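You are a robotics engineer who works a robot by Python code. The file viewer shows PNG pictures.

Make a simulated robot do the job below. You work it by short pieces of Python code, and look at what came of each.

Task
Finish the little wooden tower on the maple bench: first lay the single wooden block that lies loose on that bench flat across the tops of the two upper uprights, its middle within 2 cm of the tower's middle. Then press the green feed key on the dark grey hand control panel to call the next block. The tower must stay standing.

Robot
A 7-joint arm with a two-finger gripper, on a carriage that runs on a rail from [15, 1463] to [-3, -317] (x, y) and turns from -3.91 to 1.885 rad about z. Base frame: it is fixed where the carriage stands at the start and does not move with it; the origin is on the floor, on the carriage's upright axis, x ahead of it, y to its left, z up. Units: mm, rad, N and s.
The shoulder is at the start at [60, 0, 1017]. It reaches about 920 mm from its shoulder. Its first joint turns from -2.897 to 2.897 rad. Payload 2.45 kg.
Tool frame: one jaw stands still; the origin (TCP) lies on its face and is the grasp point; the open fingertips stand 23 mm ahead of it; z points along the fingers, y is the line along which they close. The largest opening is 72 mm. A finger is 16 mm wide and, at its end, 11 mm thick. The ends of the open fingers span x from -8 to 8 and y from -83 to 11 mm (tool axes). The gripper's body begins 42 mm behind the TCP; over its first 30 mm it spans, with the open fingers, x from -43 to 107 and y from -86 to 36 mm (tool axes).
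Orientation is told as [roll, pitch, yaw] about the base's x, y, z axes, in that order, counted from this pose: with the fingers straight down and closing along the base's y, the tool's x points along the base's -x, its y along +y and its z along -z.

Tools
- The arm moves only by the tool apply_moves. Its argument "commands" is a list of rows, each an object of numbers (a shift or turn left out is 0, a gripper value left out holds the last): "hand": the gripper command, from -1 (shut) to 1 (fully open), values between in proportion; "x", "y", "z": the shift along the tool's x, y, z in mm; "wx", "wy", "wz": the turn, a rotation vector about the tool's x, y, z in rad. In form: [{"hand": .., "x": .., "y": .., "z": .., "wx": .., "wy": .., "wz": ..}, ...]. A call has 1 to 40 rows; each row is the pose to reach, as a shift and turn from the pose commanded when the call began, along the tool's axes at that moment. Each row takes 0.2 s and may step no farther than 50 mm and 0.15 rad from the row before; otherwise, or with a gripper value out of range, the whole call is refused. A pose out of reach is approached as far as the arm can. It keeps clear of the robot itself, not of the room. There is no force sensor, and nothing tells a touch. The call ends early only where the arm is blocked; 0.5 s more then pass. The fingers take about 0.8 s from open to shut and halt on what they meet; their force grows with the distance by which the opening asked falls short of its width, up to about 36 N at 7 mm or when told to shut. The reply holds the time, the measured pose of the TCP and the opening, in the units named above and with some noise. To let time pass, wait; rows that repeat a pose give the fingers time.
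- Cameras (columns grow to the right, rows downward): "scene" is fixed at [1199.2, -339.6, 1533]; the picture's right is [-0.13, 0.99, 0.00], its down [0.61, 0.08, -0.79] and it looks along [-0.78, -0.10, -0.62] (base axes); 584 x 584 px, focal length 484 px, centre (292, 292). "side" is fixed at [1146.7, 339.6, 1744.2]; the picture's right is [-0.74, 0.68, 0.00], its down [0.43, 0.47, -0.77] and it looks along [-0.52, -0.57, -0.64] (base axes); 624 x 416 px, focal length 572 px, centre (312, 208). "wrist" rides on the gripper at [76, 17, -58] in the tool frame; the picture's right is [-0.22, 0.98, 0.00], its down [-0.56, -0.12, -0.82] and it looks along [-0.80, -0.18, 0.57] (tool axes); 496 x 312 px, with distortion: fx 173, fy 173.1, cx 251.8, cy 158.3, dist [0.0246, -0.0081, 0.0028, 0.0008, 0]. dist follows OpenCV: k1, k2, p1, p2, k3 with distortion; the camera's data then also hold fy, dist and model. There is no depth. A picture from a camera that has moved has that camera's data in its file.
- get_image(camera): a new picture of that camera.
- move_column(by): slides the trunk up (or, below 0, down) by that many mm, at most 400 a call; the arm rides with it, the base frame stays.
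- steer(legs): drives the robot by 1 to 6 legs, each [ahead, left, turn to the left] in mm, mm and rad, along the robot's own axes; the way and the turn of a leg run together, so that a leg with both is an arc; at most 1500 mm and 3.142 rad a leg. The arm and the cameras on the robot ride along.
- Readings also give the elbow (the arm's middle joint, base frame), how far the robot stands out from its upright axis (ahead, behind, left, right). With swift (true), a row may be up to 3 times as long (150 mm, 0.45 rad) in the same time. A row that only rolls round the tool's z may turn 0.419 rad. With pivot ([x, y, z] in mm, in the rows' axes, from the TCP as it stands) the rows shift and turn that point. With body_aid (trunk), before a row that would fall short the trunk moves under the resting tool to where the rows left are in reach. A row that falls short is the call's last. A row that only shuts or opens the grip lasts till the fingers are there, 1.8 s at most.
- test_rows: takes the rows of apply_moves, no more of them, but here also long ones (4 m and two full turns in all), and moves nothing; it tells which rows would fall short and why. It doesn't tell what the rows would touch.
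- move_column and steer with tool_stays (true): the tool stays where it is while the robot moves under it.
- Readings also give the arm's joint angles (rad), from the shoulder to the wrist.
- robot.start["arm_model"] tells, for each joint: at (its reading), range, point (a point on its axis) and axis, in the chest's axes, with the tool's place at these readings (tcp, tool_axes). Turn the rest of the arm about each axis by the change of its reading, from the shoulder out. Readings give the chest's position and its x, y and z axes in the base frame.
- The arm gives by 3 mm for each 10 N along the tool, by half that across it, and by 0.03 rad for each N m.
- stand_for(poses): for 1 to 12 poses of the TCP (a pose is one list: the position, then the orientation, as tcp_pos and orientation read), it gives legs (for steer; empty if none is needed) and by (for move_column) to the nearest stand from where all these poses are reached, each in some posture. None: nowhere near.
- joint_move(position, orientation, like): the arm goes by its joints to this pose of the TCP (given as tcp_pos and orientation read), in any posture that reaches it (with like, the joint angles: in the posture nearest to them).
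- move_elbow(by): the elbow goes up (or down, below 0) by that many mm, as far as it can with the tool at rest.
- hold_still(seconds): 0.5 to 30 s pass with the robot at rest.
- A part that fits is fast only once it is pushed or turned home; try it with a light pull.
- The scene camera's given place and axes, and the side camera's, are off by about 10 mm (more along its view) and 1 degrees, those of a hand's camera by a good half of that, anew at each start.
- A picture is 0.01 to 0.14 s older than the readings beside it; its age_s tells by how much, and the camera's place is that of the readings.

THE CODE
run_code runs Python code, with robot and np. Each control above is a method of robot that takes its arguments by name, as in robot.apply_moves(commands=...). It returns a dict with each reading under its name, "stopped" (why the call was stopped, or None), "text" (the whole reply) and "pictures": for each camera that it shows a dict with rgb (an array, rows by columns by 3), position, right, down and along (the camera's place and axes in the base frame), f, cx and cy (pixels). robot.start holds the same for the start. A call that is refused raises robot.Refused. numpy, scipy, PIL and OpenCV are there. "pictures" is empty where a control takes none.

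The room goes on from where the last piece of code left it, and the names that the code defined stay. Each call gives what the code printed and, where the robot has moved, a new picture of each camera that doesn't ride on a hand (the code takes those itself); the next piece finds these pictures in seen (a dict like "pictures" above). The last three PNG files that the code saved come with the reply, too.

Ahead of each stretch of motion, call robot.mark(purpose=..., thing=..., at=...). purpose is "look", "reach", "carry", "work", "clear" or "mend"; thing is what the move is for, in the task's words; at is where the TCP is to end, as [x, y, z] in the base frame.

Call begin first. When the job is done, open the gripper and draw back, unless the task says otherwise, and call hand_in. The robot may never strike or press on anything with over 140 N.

Request:
begin()

```text
The code runs in /workdir/runs/start0.
time: 0.0
tcp_pos: [471.3, -61.9, 1203.1]
orientation: [0.001, 0.0, 0.0]
opening: 72.2
joint angles: [0.239, 0.129, 0.101, 1.648, -0.501, 1.63, -0.625]
elbow: [148.4, -19.1, 1416.5]
trunk travel left (down, up): [-500.0, 90.0]
robot x, y, heading: [-0.6, 2.3, -0.0]
stands out: [534.0, 228.0, 1674.0, 528.0]
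chest position: [0.6, 0.4, 1017.5]
chest axes: [[1.0, 0.0, 0.0], [0.0, 1.0, 0.0], [0.0, 0.0, 1.0]]
at 0 s; pictures: scene, side
```

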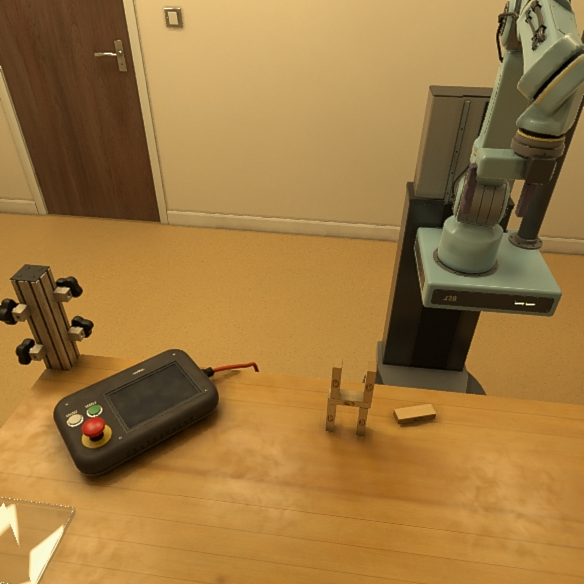

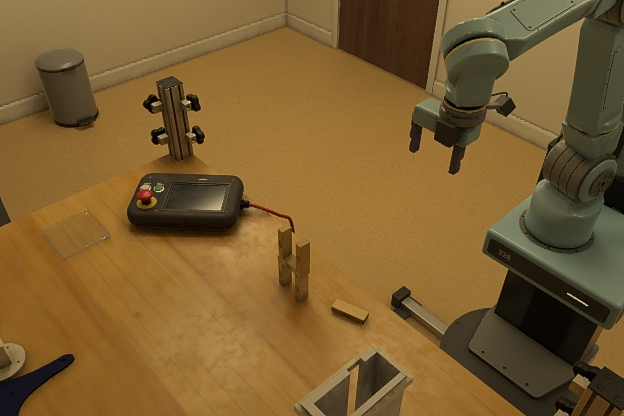

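```python
from PIL import Image
import cv2
print(robot.start.keys())
print(robot.start['text'])
print(robot.start['arm_model'])
P=robot.start['pictures']
for k,v in P.items():
    print(k,{a:b for a,b in v.items() if a!='rgb'})
def crop(im,x0,y0,x1,y1,s,name):
    c=Image.fromarray(im[y0:y1,x0:x1]).resize(((x1-x0)*s,(y1-y0)*s),Image.BICUBIC); c.save(name)
crop(P['scene']['rgb'],310,345,450,450,8,'a.png')
crop(P['side']['rgb'],260,215,380,335,8,'b.png')
w=robot.get_image(camera='wrist')
print(w.keys())
W=w['pictures']['wrist']
print({a:b for a,b in W.items() if a!='rgb'})
Image.fromarray(W['rgb']).resize((992,624),Image.BICUBIC).save('c.png')
```

```text
dict_keys(['stopped', 'text', 'time', 'tcp_pos', 'orientation', 'opening', 'joint angles', 'elbow', 'trunk travel left (down, up)', 'robot x, y, heading', 'stands out', 'chest position', 'chest axes', 'pictures', 'arm_model'])
time: 0.0
tcp_pos: [471.3, -61.9, 1203.1]
orientation: [0.001, 0.0, 0.0]
opening: 72.2
joint angles: [0.239, 0.129, 0.101, 1.648, -0.501, 1.63, -0.625]
elbow: [148.4, -19.1, 1416.5]
trunk travel left (down, up): [-500.0, 90.0]
robot x, y, heading: [-0.6, 2.3, -0.0]
stands out: [534.0, 228.0, 1674.0, 528.0]
chest position: [0.6, 0.4, 1017.5]
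chest axes: [[1.0, 0.0, 0.0], [0.0, 1.0, 0.0], [0.0, 0.0, 1.0]]
{'at': [0.23824, 0.12985, 0.10071, 1.64811, -0.50161, 1.63101, -0.62396], 'range': [[-2.86234, 2.86234], [-1.46608, 2.05949], [-2.56563, 2.56563], [0.03491, 2.56563], [-2.86234, 2.86234], [-2.86234, 2.86234], [-3.00197, 3.00197]], 'point': [[60.0, 0.0, -168.4], [60.0, 0.0, 0.0], [75.3, -3.7, 120.7], [148.6, -17.6, 397.5], [256.9, -32.9, 413.7], [470.7, -62.1, 368.5], [470.7, -62.1, 298.5]], 'axis': [[0.0, 0.0, -1.0], [0.2361, 0.9717, 0.0], [0.1258, -0.0305, 0.9916], [0.138, 0.9903, 0.013], [0.9697, -0.1325, -0.205], [0.506, 0.7027, -0.5002], [0.0, -0.0001, -1.0]], 'slides': [False, False, False, False, False, False, False], 'tcp': [470.7, -62.1, 186.9], 'tool_axes': [[-1.0, 0.0001, 0.0], [0.0001, 1.0, -0.0001], [0.0, -0.0001, -1.0]]}
scene {'position': array([1199.2, -339.6, 1533. ]), 'right': array([-0.1259,  0.992 ,  0.    ]), 'down': array([ 0.6111,  0.0775, -0.7877]), 'along': array([-0.7815, -0.0991, -0.616 ]), 'f': 483.5, 'cx': 292.0, 'cy': 292.0, 'age_s': 0.087}
wrist {'position': array([ 395.9,  -45.6, 1261.6]), 'right': array([ 2.180e-01,  9.759e-01, -5.000e-04]), 'down': array([ 0.5584, -0.1244,  0.8202]), 'along': array([ 0.8004, -0.1791, -0.5721]), 'f': 173.0, 'cx': 251.8, 'cy': 158.3, 'fy': 173.1, 'dist': array([ 0.0246, -0.0081,  0.0028,  0.0008,  0.    ]), 'model': 'radial', 'age_s': 0.101}
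side {'position': array([1146.7,  339.6, 1744.2]), 'right': array([-0.7373,  0.6756,  0.    ]), 'down': array([ 0.4297,  0.4689, -0.7716]), 'along': array([-0.5213, -0.5689, -0.6361]), 'f': 571.5, 'cx': 312.0, 'cy': 208.0, 'age_s': 0.114}
dict_keys(['stopped', 'text', 'taken', 'pictures'])
{'position': array([ 395.9,  -45.6, 1261.6]), 'right': array([ 2.180e-01,  9.759e-01, -5.000e-04]), 'down': array([ 0.5584, -0.1244,  0.8202]), 'along': array([ 0.8004, -0.1791, -0.5721]), 'f': 173.0, 'cx': 251.8, 'cy': 158.3, 'fy': 173.1, 'dist': array([ 0.0246, -0.0081,  0.0028,  0.0008,  0.    ]), 'model': 'radial', 'age_s': 0.101}
at 0 s; pictures: a.png, b.png, c.png
```

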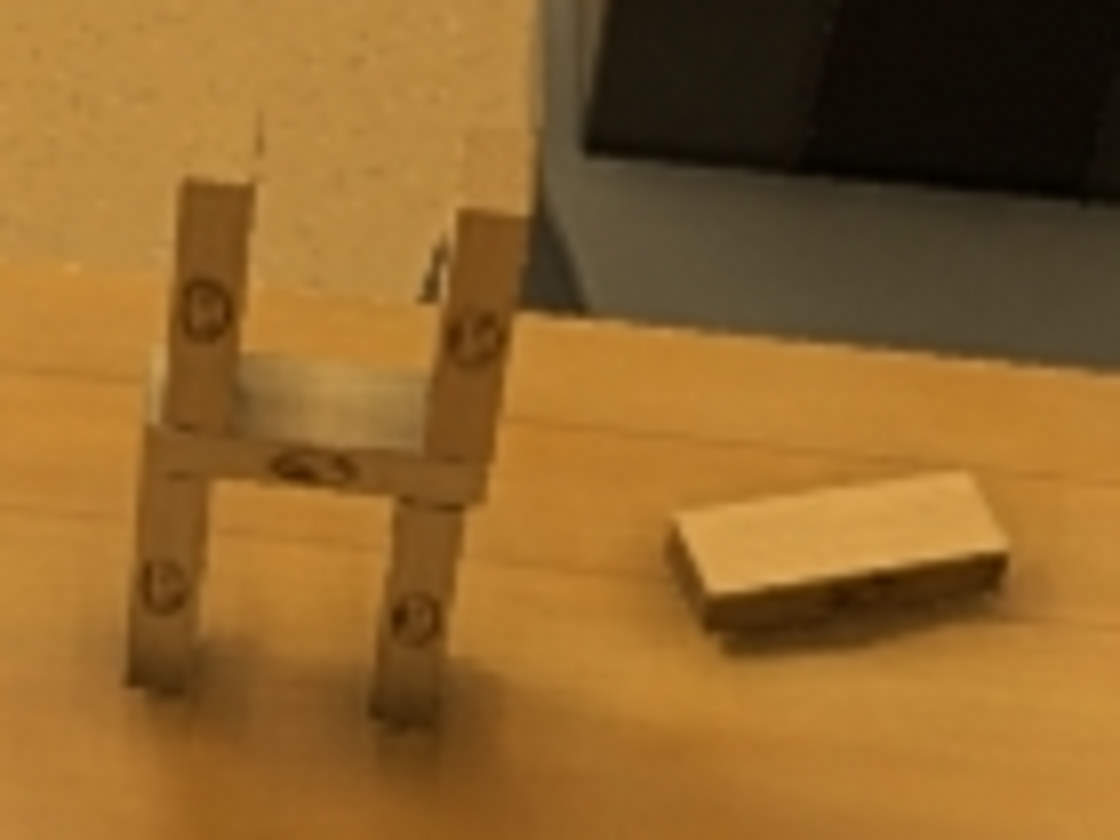

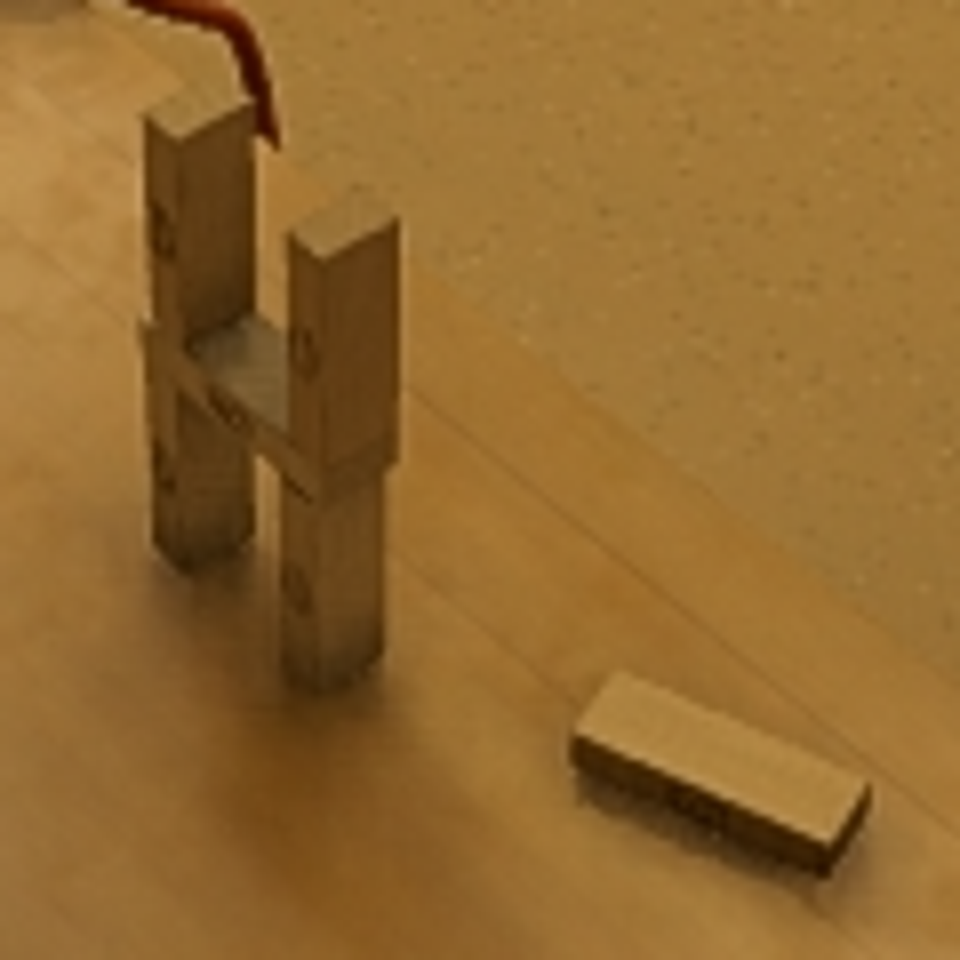

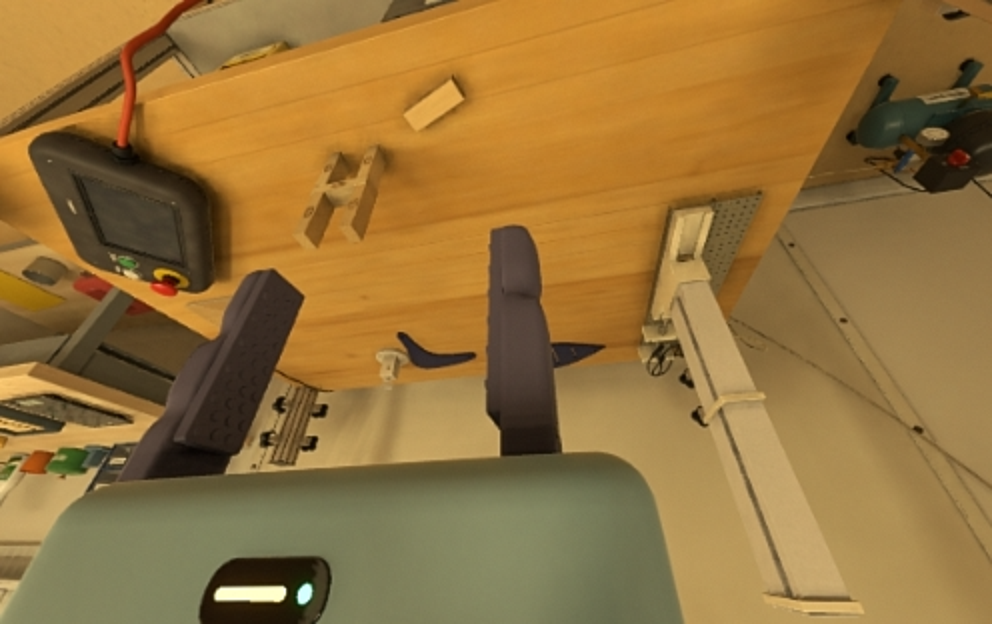

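```python
from scipy.spatial.transform import Rotation as Rot
from scipy.optimize import least_squares
def avg(cam,n=10):
    ims=[]
    for i in range(n):
        p=robot.get_image(camera=cam)['pictures'][cam]; ims.append(p['rgb'].astype(float))
    q=dict(p); q['rgb']=np.clip(np.mean(ims,0)+.5,0,255).astype(np.uint8); q['std']=np.std(ims,0).mean()
    return q
S0=avg('scene');D0=avg('side');W0=avg('wrist')
print(S0['std'],D0['std'],W0['std'])
def ray(c,u,v):
    if 'dist' in c:
        K=np.array([[c['f'],0,c['cx']],[0,c['fy'],c['cy']],[0,0,1]])
        x,y=cv2.undistortPoints(np.array([[[u,v]]],float),K,np.array(c['dist']))[0,0]
    else:
        x,y=(u-c['cx'])/c['f'],(v-c['cy'])/c['f']
    d=c['along']+x*c['right']+y*c['down']; return np.array(c['position']),d/np.linalg.norm(d)
def proj(c,p):
    p=np.atleast_2d(p)-c['position']; X=np.stack([p@c['right'],p@c['down'],p@c['along']],1)
    x=X[:,0]/X[:,2];y=X[:,1]/X[:,2]
    if 'dist' in c:
        k1,k2,p1,p2,k3=c['dist'];r2=x*x+y*y;g=1+k1*r2+k2*r2**2
        x,y=x*g+2*p1*x*y+p2*(r2+2*x*x),y*g+p1*(r2+2*y*y)+2*p2*x*y
    return np.stack([c['f']*x+c['cx'],c.get('fy',c['f'])*y+c['cy']],1)
def tri(rs):
    A=np.zeros((3,3));b=np.zeros(3)
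    for o,d in rs:
        M=np.eye(3)-np.outer(d,d);A+=M;b+=M@o
    p=np.linalg.solve(A,b)
    return p,[round(float(np.linalg.norm(np.cross(p-o,d))),1) for o,d in rs]
sc=lambda u,v:(310+u/8,345+v/8); sd=lambda u,v:(260+u/8,215+v/8)
pts={'A':((672,518),(620,670)),'B':((970,472),(872,785)),'C':((1010,548),(830,845)),'D':((708,597),(572,733)),'Db':((706,630),(572,765)),'Cb':((1003,583),(828,877)),
'L_nl':((183,178),(143,115)),'L_nr':((254,184),(180,140)),'R_nl':((458,208),(288,235)),'R_nr':((530,216),(323,260)),'R_fr':((540,130),(400,215)),'footR_nr':((436,725),(318,697)),'footL_nr':((188,695),(187,572))}
for k,(a,b) in pts.items():
    p,e=tri([ray(S0,*sc(*a)),ray(D0,*sd(*b))]);print(k,p.round(1),e,proj(W0,p).round(1))
crop(S0['rgb'],40,340,270,490,5,'a.png')
crop(D0['rgb'],115,160,265,240,8,'b.png')
crop(W0['rgb'],135,25,245,135,9,'c.png')
```

```text
0.7128427674287654 0.7041148779550025 3.853378392880527
A [ 570.6 -224.6  800.7] [24.4, 24.4] [[197.4  55.3]]
B [ 548.4 -152.4  800.2] [23.4, 23.4] [[221.5  38.2]]
C [ 571.8 -145.7  801.7] [23.2, 23.2] [[227.5  48.5]]
D [ 595.2 -217.3  802.2] [23.4, 23.4] [[204.3  64.8]]
Db [ 596.  -216.3  790.9] [23.4, 23.4] [[205.5  62.8]]
Cb [ 572.3 -145.2  789.5] [23.4, 23.4] [[228.1  46.4]]
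L_nl [ 623.8 -346.5  953.9] [21.4, 21.4] [[148.9 121.5]]
L_nr [ 624.1 -331.8  954.9] [21.8, 21.8] [[154.4 120.8]]
R_nl [ 624.6 -289.6  952.6] [20.9, 20.9] [[170.9 117.3]]
R_nr [ 626.1 -275.1  954.6] [21.4, 21.4] [[176.7 117.4]]
R_fr [ 602.2 -272.9  955.7] [21.6, 21.6] [[171.2 109.4]]
footR_nr [ 630.8 -279.1  791.8] [23.6, 23.6] [[190.4  80. ]]
footL_nr [ 629.1 -336.2  792.6] [24.6, 24.6] [[172.1  83.6]]
at 0 s; pictures: a.png, b.png, c.png
```

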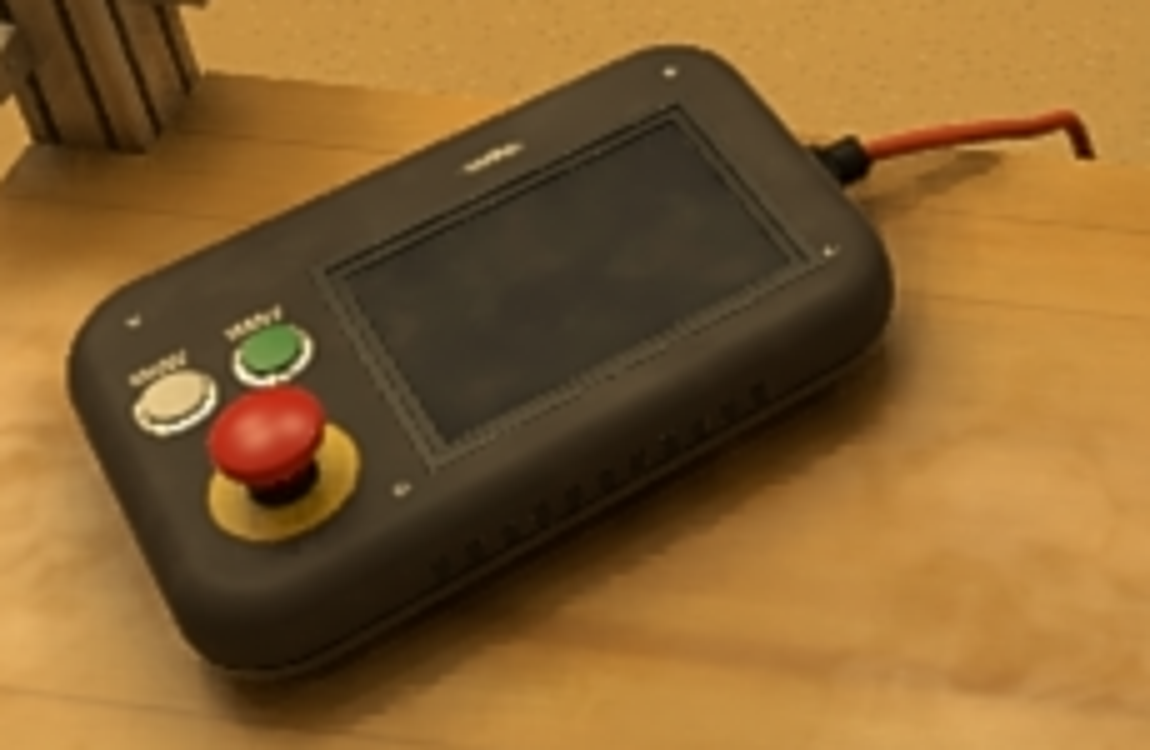

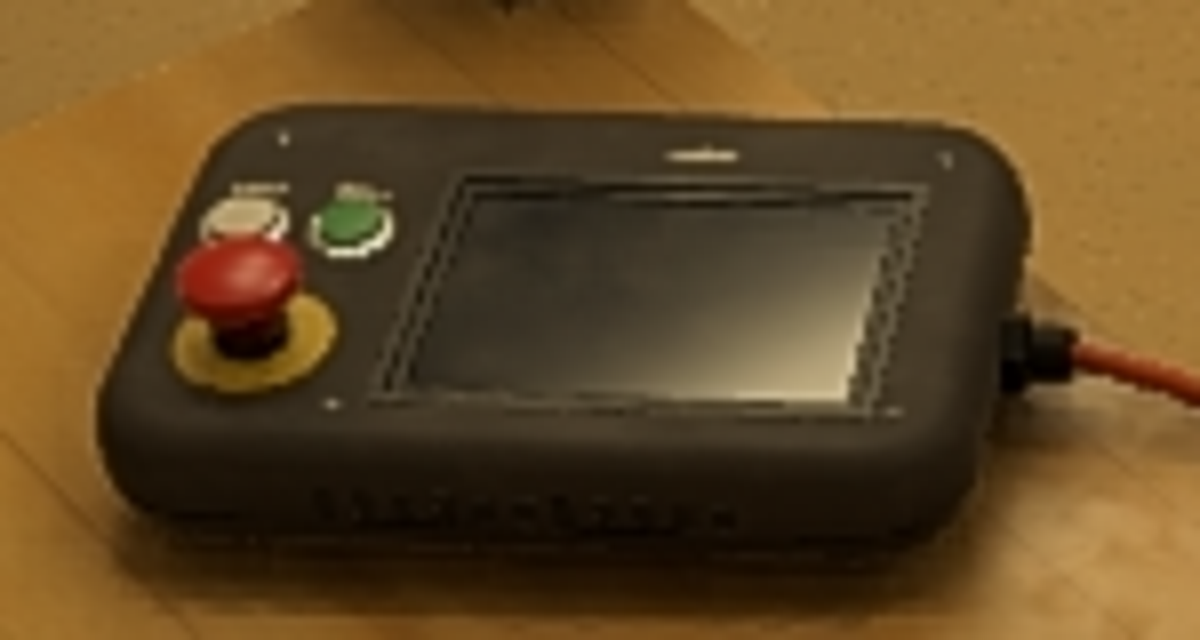

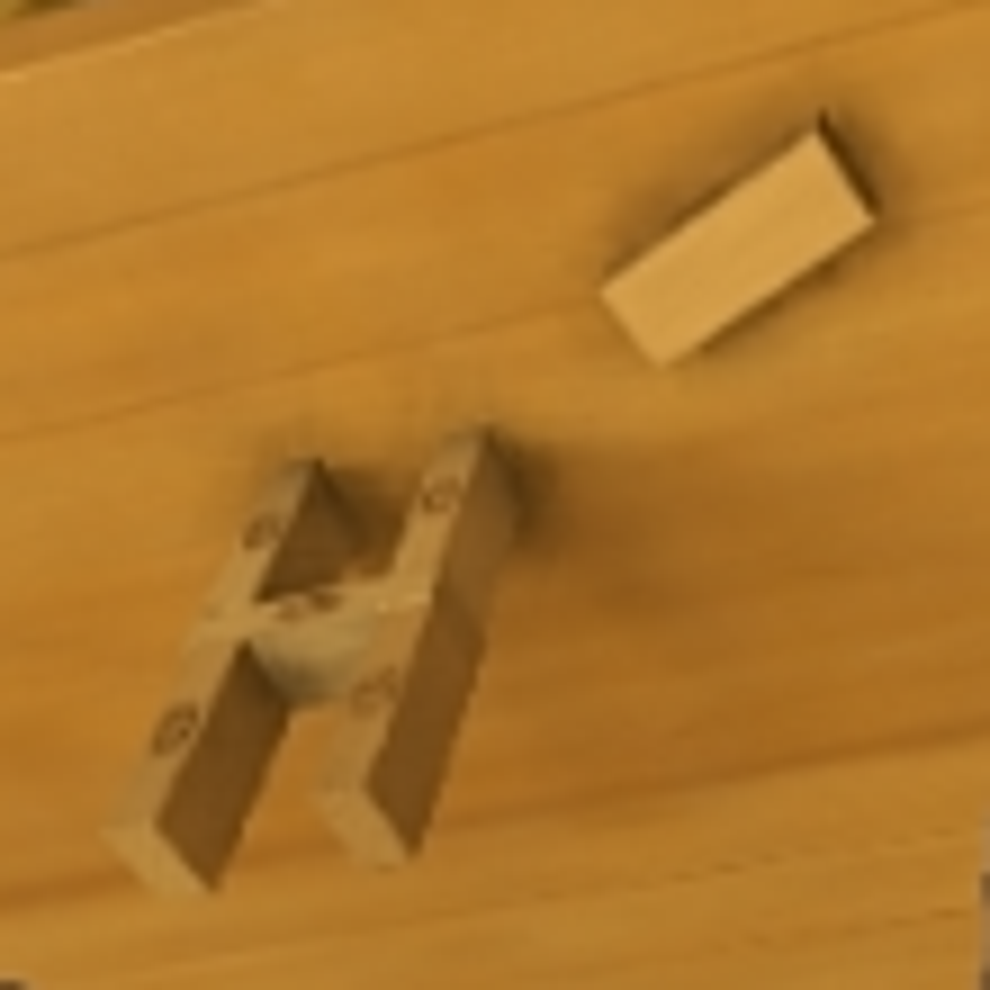

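```python
crop(D0['rgb'],395,5,535,185,6,'a.png')
crop(W0['rgb'],5,55,125,160,9,'b.png')
crop(W0['rgb'],70,100,300,250,5,'c.png')
def toolR(o):
    return Rot.from_euler('xyz',o).as_matrix()@np.diag([-1,1,-1.])
R0=toolR(robot.start['orientation']);t0=np.array(robot.start['tcp_pos'])
for q in [(8,0,23),(-8,0,23),(8,11,23),(-8,11,23),(8,-72,23),(-8,-72,23),(8,-83,23),(-8,-83,23),(0,0,0)]:
    p=t0+R0@np.array(q);print(q,((proj(D0,p)-[395,5])*6).round(0),((proj(W0,p)-[70,100])*5).round(0))
```

```text
(8, 0, 23) [[ 347. 1048.]] [[899.  64.]]
(-8, 0, 23) [[ 312. 1072.]] [[926. 156.]]
(8, 11, 23) [[ 380. 1066.]] [[991.  48.]]
(-8, 11, 23) [[ 345. 1090.]] [[1008.  143.]]
(8, -72, 23) [[143. 938.]] [[375. 156.]]
(-8, -72, 23) [[107. 960.]] [[452. 229.]]
(8, -83, 23) [[113. 922.]] [[304. 168.]]
(-8, -83, 23) [[ 77. 944.]] [[387. 239.]]
(0, 0, 0) [[343. 992.]] [[914. 257.]]
at 0 s; pictures: a.png, b.png, c.png
```

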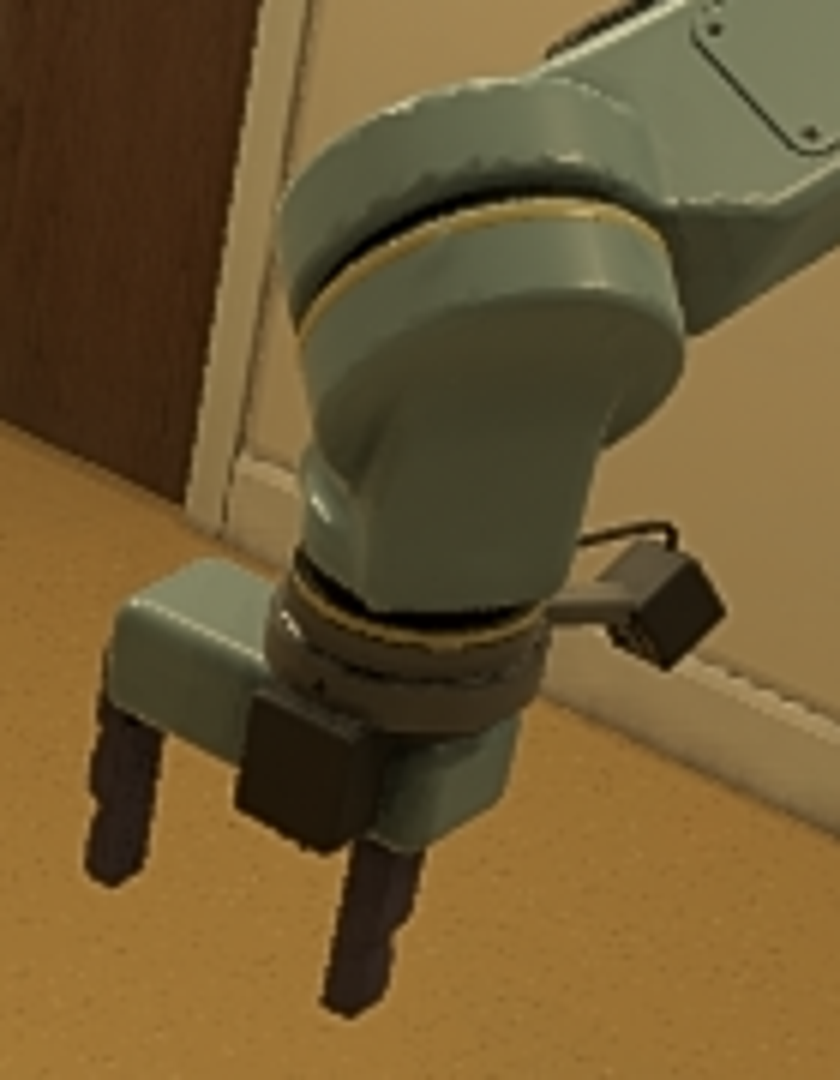

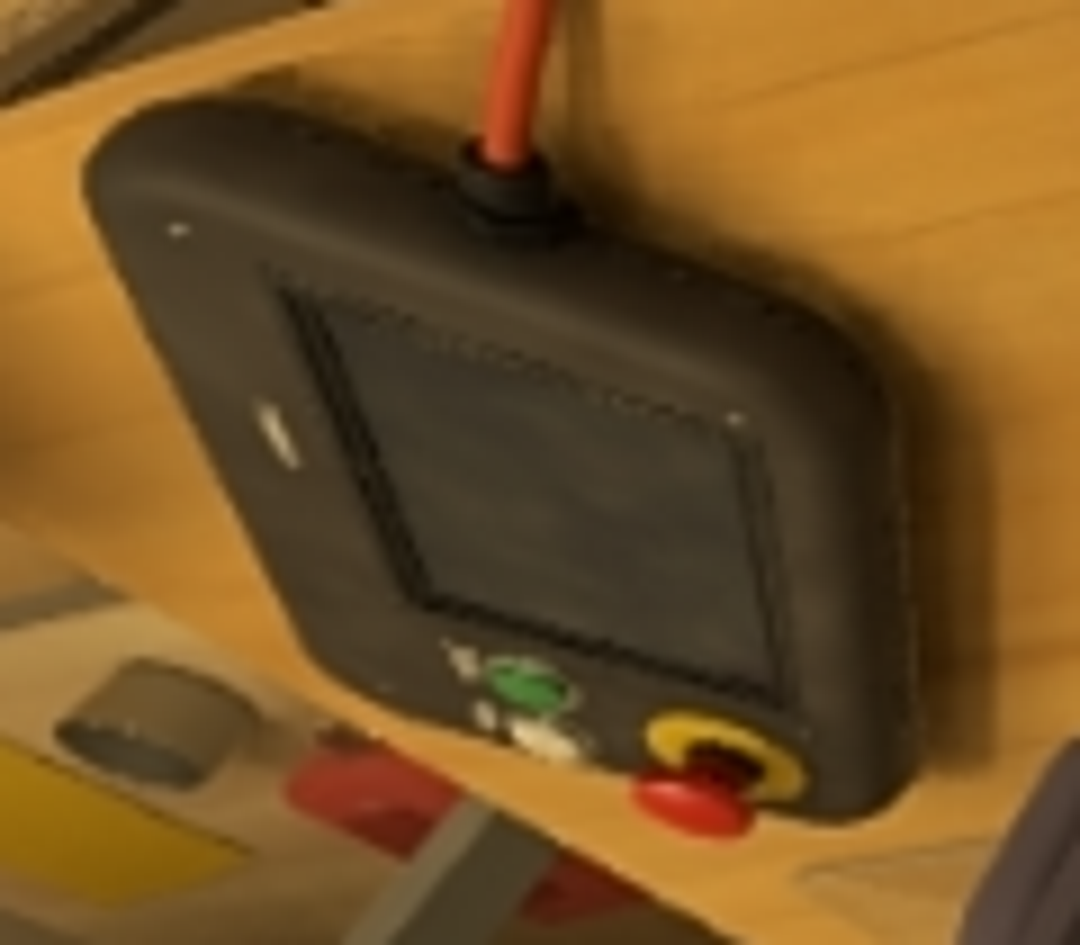

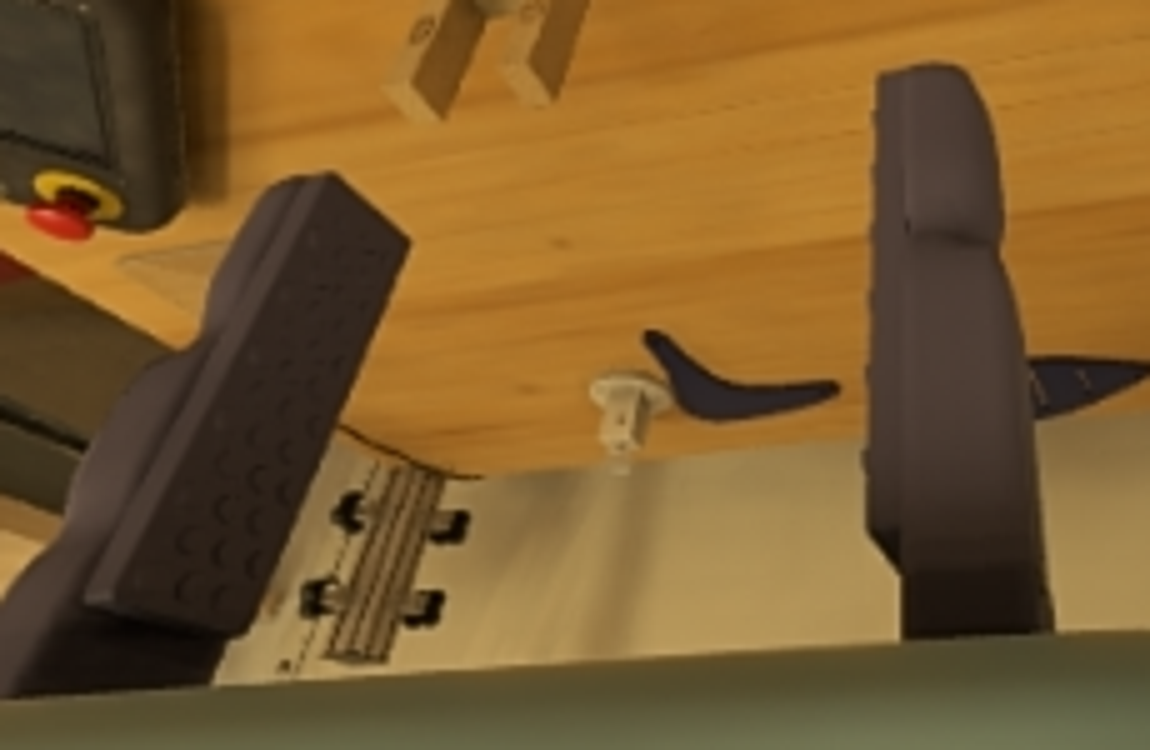

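```python
def corr(c,x):
    # x: rotvec (cam axes), shift (cam axes)
    M=np.stack([c['right'],c['down'],c['along']],1).astype(float)
    U,_,Vt=np.linalg.svd(M);M=U@Vt
    M2=M@Rot.from_rotvec(x[:3]).as_matrix()
    q={k:v for k,v in c.items()};q['position']=np.array(c['position'])+M@x[3:6]
    q['right'],q['down'],q['along']=M2.T
    return q
views={'S0':(S0,0),'D0':(D0,1),'W0':(W0,2)}
obs=[]  # (view, name, u, v, sigma)
def add(view,x0,y0,s,d,sig=0.5):
    for k,(u,v) in d.items(): obs.append((view,k,x0+u/s,y0+v/s,sig))
add('S0',310,345,8,{k:v[0] for k,v in pts.items()})
add('D0',260,215,8,{k:v[1] for k,v in pts.items()})
add('D0',260,215,8,{'L_fr':(254,100)})
add('S0',310,345,8,{'R_fl':(466,128)})
add('W0',135,25,9,{'A':(600,292),'B':(817,130),'C':(877,218),'D':(664,368),'L_fl':(103,832),'L_fr':(155,820),'L_nr':(216,888),'L_nl':(165,900),'R_fl':(315,795),'R_fr':(365,785),'R_nr':(418,853),'R_nl':(368,868)})
add('S0',40,340,5,{'s1':(670,71),'s2':(829,251),'s3':(402,488),'s4':(134,321),'green':(272,347),'white':(174,396),'logo':(494,157),'red':(266,428)})
add('D0',115,160,8,{'s1':(946,160),'s2':(893,412),'s3':(332,404),'s4':(284,138),'green':(351,217),'white':(244,216),'logo':(703,155),'red':(240,272)})
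add('W0',5,55,9,{'s1':(178,230),'s2':(736,418),'green':(526,688),'logo':(277,435),'red':(693,806)})
fixed={}
for k,q in {'f1':(8,-72.2,23),'f2':(-8,-72.2,23),'f3':(8,0,23),'f4':(-8,11,23),'f5':(-8,0,23)}.items(): fixed[k]=t0+R0@np.array(q)
add('W0',70,100,5,{'f1':(331,170),'f2':(412,243),'f3':(878,75)},1.5)
add('D0',395,5,6,{'f4':(349,1020),'f5':(322,1003),'f2':(112,888),'f1':(145,867)},1.0)
obs=[o for o in obs if o[1] not in('L_fl',)]
def solve(verbose=True,extra=None):
    names=sorted({o[1] for o in obs if o[1] not in fixed})
    names=[n for n in names if len({o[0] for o in obs if o[1]==n})>=2]
    ob=[o for o in obs if o[1] in names or o[1] in fixed]
    init=[tri([ray(views[o[0]][0],o[2],o[3]) for o in ob if o[1]==n])[0] for n in names]
    vn=[v for v in views if views[v][1]==2]
    x0=np.r_[np.zeros(18+6*len(vn)),np.ravel(init)]
    def unpack(x):
        cams={}
        for v,(c,i) in views.items():
            xx=x[6*i:6*i+6].copy()
            if i==2: j=vn.index(v); xx=xx+x[18+6*j:24+6*j]
            cams[v]=corr(c,xx)
        X=dict(zip(names,x[18+6*len(vn):].reshape(-1,3)));X.update(fixed);return cams,X
    def f(x):
        cams,X=unpack(x);r=[]
        for v,n,u,w,s in ob: r+=list((proj(cams[v],X[n])[0]-[u,w])/s)
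        r+=list(x[:12]/np.tile([.0175]*3+[10,10,15],2))+list(x[12:18]/np.array([.011]*3+[6,6,8]))
        r+=list(x[18:18+6*len(vn)]/np.tile([.0015]*3+[.5]*3,len(vn)))
        for g in [['A','B','C','D'],['L_nl','L_nr','L_fr','L_fl','R_nl','R_nr','R_fr','R_fl'],['s1','s2','s3','s4','logo'],['footR_nr','footL_nr','Cb','Db']]:
            z=np.array([X[n][2] for n in g if n in X]);r+=list((z-z.mean())/(1.0))
        if extra: r+=list(extra(X))
        return np.array(r)
    s=least_squares(f,x0,x_scale='jac',loss='soft_l1',f_scale=2)
    cams,X=unpack(s.x)
    cov=np.linalg.inv(s.jac.T@s.jac);sd_=np.sqrt(np.diag(cov))
    if verbose:
        print('cost',s.cost,len(s.fun)-len(s.x))
        for i in range(3):print(np.degrees(s.x[6*i:6*i+3]).round(2),s.x[6*i+3:6*i+6].round(1))
        for j,n in enumerate(names):print(n,X[n].round(1),sd_[18+6*len(vn)+3*j:][:3].round(1),[ (o[0],(proj(cams[o[0]],X[n])[0]-o[2:4]).round(1).tolist()) for o in ob if o[1]==n])
        print([ (o[0],o[1],(proj(cams[o[0]],X[o[1]])[0]-o[2:4]).round(1).tolist()) for o in ob if o[1] in fixed])
    return s.x,cams,X
xx,cams,X=solve()
for a,b in [('A','B'),('D','C'),('A','D'),('B','C'),('L_nl','R_nr')]:print(a,b,np.linalg.norm(X[a]-X[b]))
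```

```text
cost 9.899380769078148 85
[ 1.53  0.42 -0.21] [ 8.6 -1.  -0.1]
[-1.05 -0.16 -0.18] [1.7 2.7 0.5]
[-0.27 -0.16  0.32] [ 2.7 -2.7  4.9]
A [ 574.9 -207.9  812.9] [2.8 3.2 4.9] [('S0', [0.2, -0.2]), ('D0', [-0.5, 0.1]), ('W0', [0.1, -0.3])]
B [ 552.2 -136.9  812.8] [2.6 2.8 4.8] [('S0', [-0.1, 0.0]), ('D0', [-0.1, -0.2]), ('W0', [0.4, -0.0])]
C [ 574.6 -129.8  813. ] [2.7 2.8 4.8] [('S0', [0.0, 0.1]), ('D0', [0.1, 0.1]), ('W0', [-0.2, 0.0])]
Cb [ 574.9 -129.4  800.8] [3.  2.8 5.1] [('S0', [-0.1, 0.1]), ('D0', [0.1, 0.0])]
D [ 598.  -200.6  812.9] [2.9 3.1 4.8] [('S0', [0.2, 0.1]), ('D0', [-0.0, -0.0]), ('W0', [-0.2, -0.0])]
Db [ 597.9 -199.9  800.7] [3.  3.2 5.1] [('S0', [-0.0, 0.1]), ('D0', [0.1, -0.1])]
L_fr [ 604.8 -314.   963.1] [2.6 3.3 3.2] [('D0', [0.0, 0.1]), ('W0', [-0.1, 0.1])]
L_nl [ 628.5 -329.4  963. ] [2.8 3.4 3.3] [('S0', [0.0, 0.1]), ('D0', [-0.0, -0.2]), ('W0', [0.1, -0.1])]
L_nr [ 628.2 -314.9  963.1] [2.7 3.3 3.2] [('S0', [-0.0, -0.0]), ('D0', [0.1, 0.2]), ('W0', [-0.1, 0.2])]
R_fl [ 606.4 -271.6  963.1] [2.5 2.9 3.2] [('S0', [0.0, 0.0]), ('W0', [-0.1, 0.0])]
R_fr [ 605.9 -257.2  963.8] [2.4 2.8 3.1] [('S0', [-0.4, 0.1]), ('D0', [0.3, 0.2]), ('W0', [0.2, -0.0])]
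R_nl [ 629.9 -272.9  963. ] [2.6 3.  3.2] [('S0', [0.3, 0.2]), ('D0', [-0.2, -0.4]), ('W0', [-0.1, -0.1])]
R_nr [ 629.7 -258.9  962.8] [2.6 2.8 3.2] [('S0', [-0.1, -0.1]), ('D0', [0.2, 0.2]), ('W0', [-0.2, 0.4])]
footL_nr [ 630.4 -318.7  800.5] [3.4 4.1 5.1] [('S0', [0.0, -0.3]), ('D0', [-0.2, 0.3])]
footR_nr [ 632.2 -262.1  800.5] [3.2 3.6 5.1] [('S0', [0.1, -0.0]), ('D0', [-0.1, -0.0])]
green [ 675.6 -745.5  850.5] [5.1 9.3 6.2] [('S0', [-0.1, -0.1]), ('D0', [0.0, 0.2]), ('W0', [0.0, 0.0])]
logo [ 571.9 -704.9  845.2] [4.7 8.6 5.8] [('S0', [-0.2, 0.2]), ('D0', [0.1, -0.1]), ('W0', [0.1, -0.3])]
red [ 725.6 -718.3  872.5] [5.1 8.8 5.9] [('S0', [0.1, 0.1]), ('D0', [-0.0, 0.1]), ('W0', [-0.3, 0.2])]
s1 [ 515.  -652.2  844.4] [4.5 7.9 5.8] [('S0', [0.1, -0.0]), ('D0', [0.0, -0.3]), ('W0', [0.1, 0.1])]
s2 [ 600.7 -562.7  844.4] [4.  6.6 5.6] [('S0', [0.0, -0.2]), ('D0', [-0.1, -0.1]), ('W0', [0.2, -0.0])]
s3 [ 723.4 -678.   844.7] [4.9 8.3 5.8] [('S0', [-0.0, 0.0]), ('D0', [0.0, -0.0])]
s4 [ 666.6 -803.6  844.7] [ 5.4 10.1  5.9] [('S0', [-0.0, 0.1]), ('D0', [0.1, -0.0])]
white [ 699.5 -770.4  849.1] [ 5.6 10.   6.8] [('S0', [-0.0, -0.1]), ('D0', [-0.1, 0.2])]
[('W0', 'f1', [0.0, 0.0]), ('W0', 'f2', [0.9, 0.3]), ('W0', 'f3', [-0.4, -0.5]), ('D0', 'f4', [0.2, -0.1]), ('D0', 'f5', [-0.8, -0.3]), ('D0', 'f2', [0.0, 0.0]), ('D0', 'f1', [0.6, -0.1])]
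A B 74.52510195328715
D C 74.57418748250913
A D 24.17756709514149
B C 23.471083271071127
L_nl R_nr 70.44125590689931
at 0 s; pictures: none, as the robot has not moved
```

```python
from scipy.spatial.transform import Slerp
cmd={'p':t0.copy(),'R':toolR([0,0,0]),'h':1.0}
def hand_for(w): return float(np.clip(w/72*2-1,-1,1))
def rows_from(poses):
    out=[]
    for p,R,h in poses:
        d=cmd['R'].T@(np.array(p)-cmd['p']);w=Rot.from_matrix(cmd['R'].T@R).as_rotvec()
        out.append(dict(hand=float(h),x=float(d[0]),y=float(d[1]),z=float(d[2]),wx=float(w[0]),wy=float(w[1]),wz=float(w[2])))
    return out
def ease(n,a=0.25):
    t=np.linspace(0,1,401);v=np.minimum(1,np.minimum(t/a,(1-t)/a));v=np.sin(v*np.pi/2)
    s=np.cumsum(v);s=(s-s[0])/(s[-1]-s[0]);return np.interp(np.arange(1,n+1)/n,t,s)
def bez(ctrl,n,R1=None,h1=None,r_span=(0,1),a=0.25):
    ctrl=np.array([cmd['p']]+[np.array(c,float) for c in ctrl]);from math import comb
    t=np.linspace(0,1,501);m=len(ctrl)-1
    C=sum(comb(m,i)*(t**i*(1-t)**(m-i))[:,None]*ctrl[i] for i in range(m+1))
    L=np.r_[0,np.cumsum(np.linalg.norm(np.diff(C,axis=0),axis=1))];L/=L[-1]
    R1=cmd['R'] if R1 is None else R1;h1=cmd['h'] if h1 is None else h1
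    sl=Slerp([0,1],Rot.from_matrix([cmd['R'],R1]));out=[]
    for s in ease(n,a):
        k=float(np.clip((s-r_span[0])/(r_span[1]-r_span[0]),0,1))
        out.append((np.array([np.interp(s,L,C[:,i]) for i in range(3)]),sl(k).as_matrix(),cmd['h']+(h1-cmd['h'])*s))
    return out
def steps(poses):
    ps=[cmd['p']]+[p[0] for p in poses];Rs=[cmd['R']]+[p[1] for p in poses]
    return max(np.linalg.norm(ps[i+1]-ps[i]) for i in range(len(poses))),max(Rot.from_matrix(Rs[i].T@Rs[i+1]).magnitude() for i in range(len(poses)))
def go(poses,**kw):
    r=robot.apply_moves(commands=rows_from(poses),**kw)
    cmd['p'],cmd['R'],cmd['h']=np.array(poses[-1][0]),poses[-1][1],poses[-1][2]
    print(r['text']);return r
bc=np.mean([X[k] for k in 'ABCD'],0);d=(X['B']-X['A']+X['C']-X['D']);ang=np.arctan2(d[1],d[0]);print(bc,np.degrees(ang))
yaw=ang-np.pi;Rg=toolR([0,0,yaw])
hov=bc+Rg[:,1]*(12.3+5);hov[2]=885
path=bez([[540,-125,1110],[hov[0],hov[1]+8,1010],hov],13,Rg,hand_for(48),r_span=(0,0.92))
print(steps(path));print(np.array([p[0] for p in path]).round())
print(robot.test_rows(commands=rows_from(path))['text'])
for lean in (0,.2,.35,.5):
    Rk=Rot.from_rotvec(lean*np.array([-0.57,-0.82,0])).as_matrix()@toolR([0,0,-np.pi/2])
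    o=Rot.from_matrix(Rk@np.diag([-1,1,-1.])).as_euler('xyz')
    print(lean,Rk[:,2].round(2),robot.stand_for(poses=[list(X['green']-Rk[:,2]*15)+list(o),list(X['green']-Rk[:,2]*23+[0,0,60])+list(o)])['text'])
```

```text
[ 574.93901041 -168.80505909  812.88624262] 108.01191349229279
(np.float64(34.203235317378336), 0.12837855805442502)
[[ 476.  -66. 1197.]
 [ 487.  -76. 1181.]
 [ 503.  -90. 1157.]
 [ 520. -104. 1130.]
 [ 535. -116. 1103.]
 [ 550. -127. 1074.]
 [ 562. -137. 1043.]
 [ 573. -145. 1012.]
 [ 581. -152.  979.]
 [ 587. -157.  946.]
 [ 590. -161.  915.]
 [ 591. -163.  893.]
 [ 591. -163.  885.]]
every row is in reach
0 [ 0.  0. -1.] legs: None
by: None
0.2 [ 0.16 -0.11 -0.98] legs: None
by: None
0.35 [ 0.28 -0.2  -0.94] legs: [[-3.3, -314.1, 0.0]]
by: 0.0
0.5 [ 0.39 -0.27 -0.88] legs: [[-3.3, -314.1, 0.0]]
by: 0.0
at 0 s; pictures: scene, side
```

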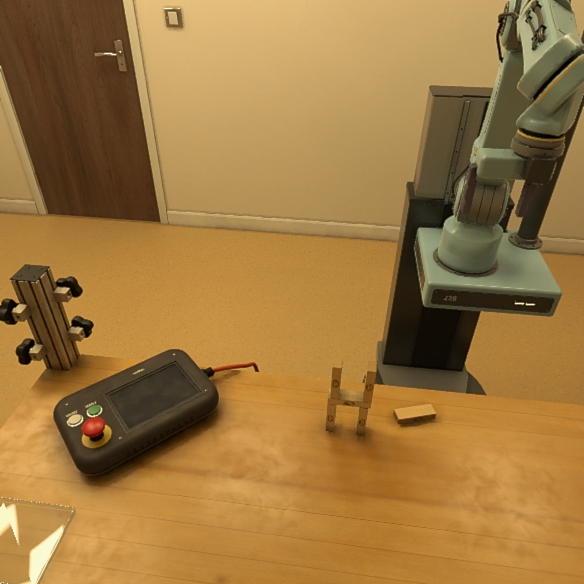

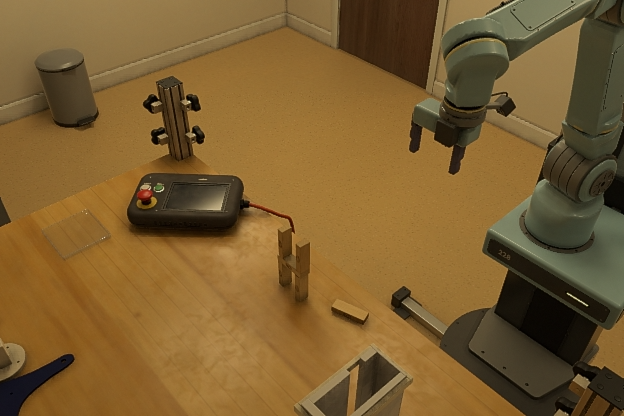

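```python
robot.mark(purpose='reach',thing='loose wooden block',at=[float(v) for v in hov])
r1=go(path)
W1=avg('wrist');S1=avg('scene',4);D1=avg('side',4)
views['W1']=(W1,2)
c=corr(W1,xx[12:18])
for k in X:
    if k[0]!='f' or k[1]=='o':print(k,proj(c,X[k]).round(1))
Image.fromarray(W1['rgb']).resize((496*3,312*3),Image.BICUBIC).save('a.png')
```

```text
time: 3.2
tcp_pos: [591.0, -162.6, 886.9]
orientation: [-0.001, -0.002, -1.258]
opening: 47.5
joint angles: [0.188, 0.773, -0.164, 1.637, -0.061, 0.864, 0.604]
elbow: [365.2, -62.8, 1281.2]
joints allow a turn about the tool's z of: [4.189, -4.363]
trunk travel left (down, up): [-500.0, 90.0]
robot x, y, heading: [-0.6, 2.3, -0.0]
stands out: [655.0, 228.0, 1674.0, 528.0]
chest position: [0.6, 0.4, 1017.5]
chest axes: [[1.0, 0.0, 0.0], [0.0, 1.0, 0.0], [0.0, 0.0, 1.0]]
A [[226.8 121. ]]
B [[187.2  35.8]]
C [[222.2  26.4]]
Cb [[224.2  18.1]]
D [[250.7 116.9]]
Db [[250.6 107.9]]
L_fr [[248.4 308. ]]
L_nl [[269.4 305.6]]
L_nr [[271.5 307.4]]
R_fl [[254.3 315.1]]
R_fr [[255.5 319.7]]
R_nl [[283.  314.1]]
R_nr [[287.  316.9]]
footL_nr [[265.  169.8]]
footR_nr [[272.8 147.8]]
green [[260.2 246.7]]
logo [[229.7 242.7]]
red [[276.8 253.2]]
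s1 [[209.9 239.2]]
s2 [[240.1 232.9]]
s3 [[277.9 241.5]]
s4 [[255.7 247.3]]
white [[266.  247.3]]
at 3 s; pictures: scene, side, a.png
```

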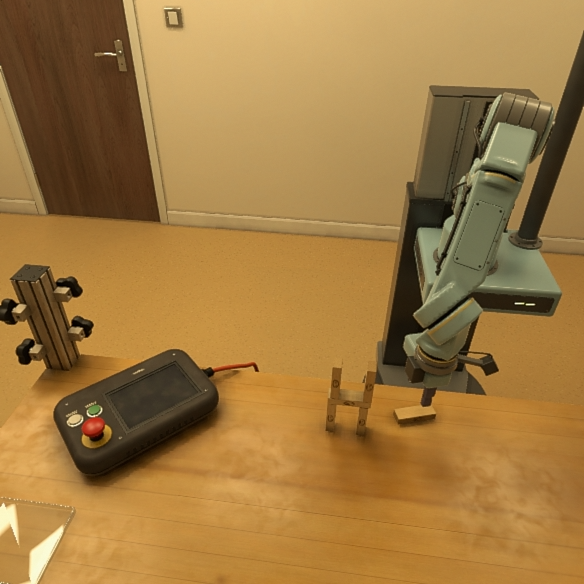

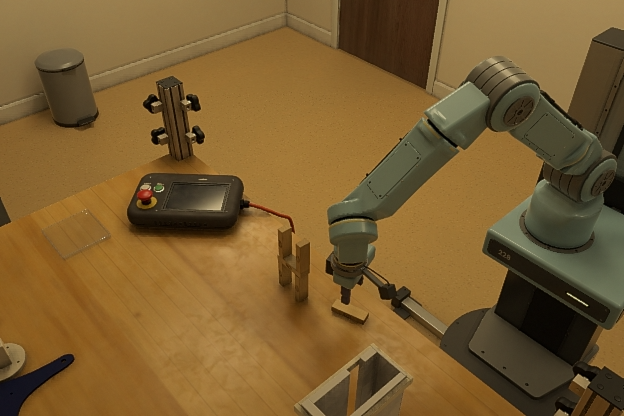

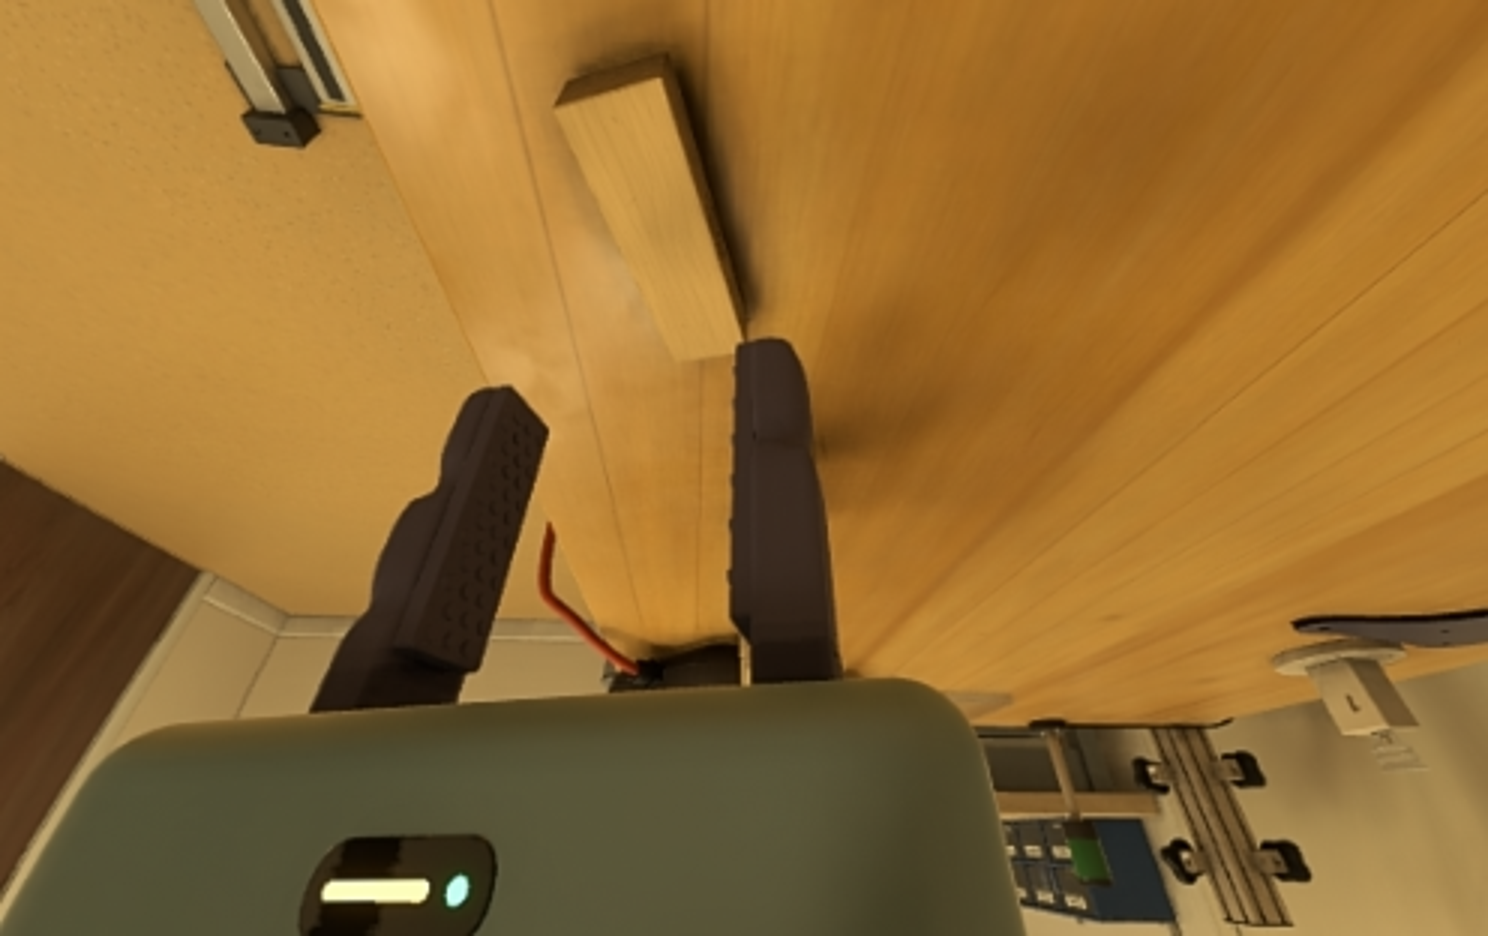

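```python
crop(W1['rgb'],150,10,280,160,7,'a.png')
crop(S1['rgb'],390,340,500,430,9,'b.png')
crop(D1['rgb'],315,245,405,330,10,'c.png')
R1=toolR(r1['orientation']);t1=np.array(r1['tcp_pos'])
print(W1['position'],t1+R1@np.array([76,17,-58]))
for q in [(8,0,23),(-8,0,23),(8,11,23),(-8,11,23),(8,-47.7,23),(-8,-47.7,23),(8,-58,23),(-8,-58,23)]:
    p=t1+R1@np.array(q);print(q,((proj(c,p)-[150,10])*7).round(0),((proj(cams['S0'],p)-[390,340])*9).round(0),((proj(cams['D0'],p)-[315,245])*10).round(0))
```

```text
[585.4 -84.2 945. ] [583.80788874 -84.92847543 944.73085514]
(8, 0, 23) [[637. 746.]] [[343. 537.]] [[364. 558.]]
(-8, 0, 23) [[684. 875.]] [[267. 549.]] [[292. 527.]]
(8, 11, 23) [[768. 722.]] [[365. 580.]] [[338. 595.]]
(-8, 11, 23) [[801. 856.]] [[289. 591.]] [[266. 564.]]
(8, -47.7, 23) [[119. 839.]] [[248. 363.]] [[469. 401.]]
(-8, -47.7, 23) [[219. 949.]] [[176. 373.]] [[399. 371.]]
(8, -58, 23) [[ 17. 858.]] [[229. 327.]] [[491. 368.]]
(-8, -58, 23) [[126. 964.]] [[157. 337.]] [[421. 339.]]
at 3 s; pictures: a.png, b.png, c.png
```

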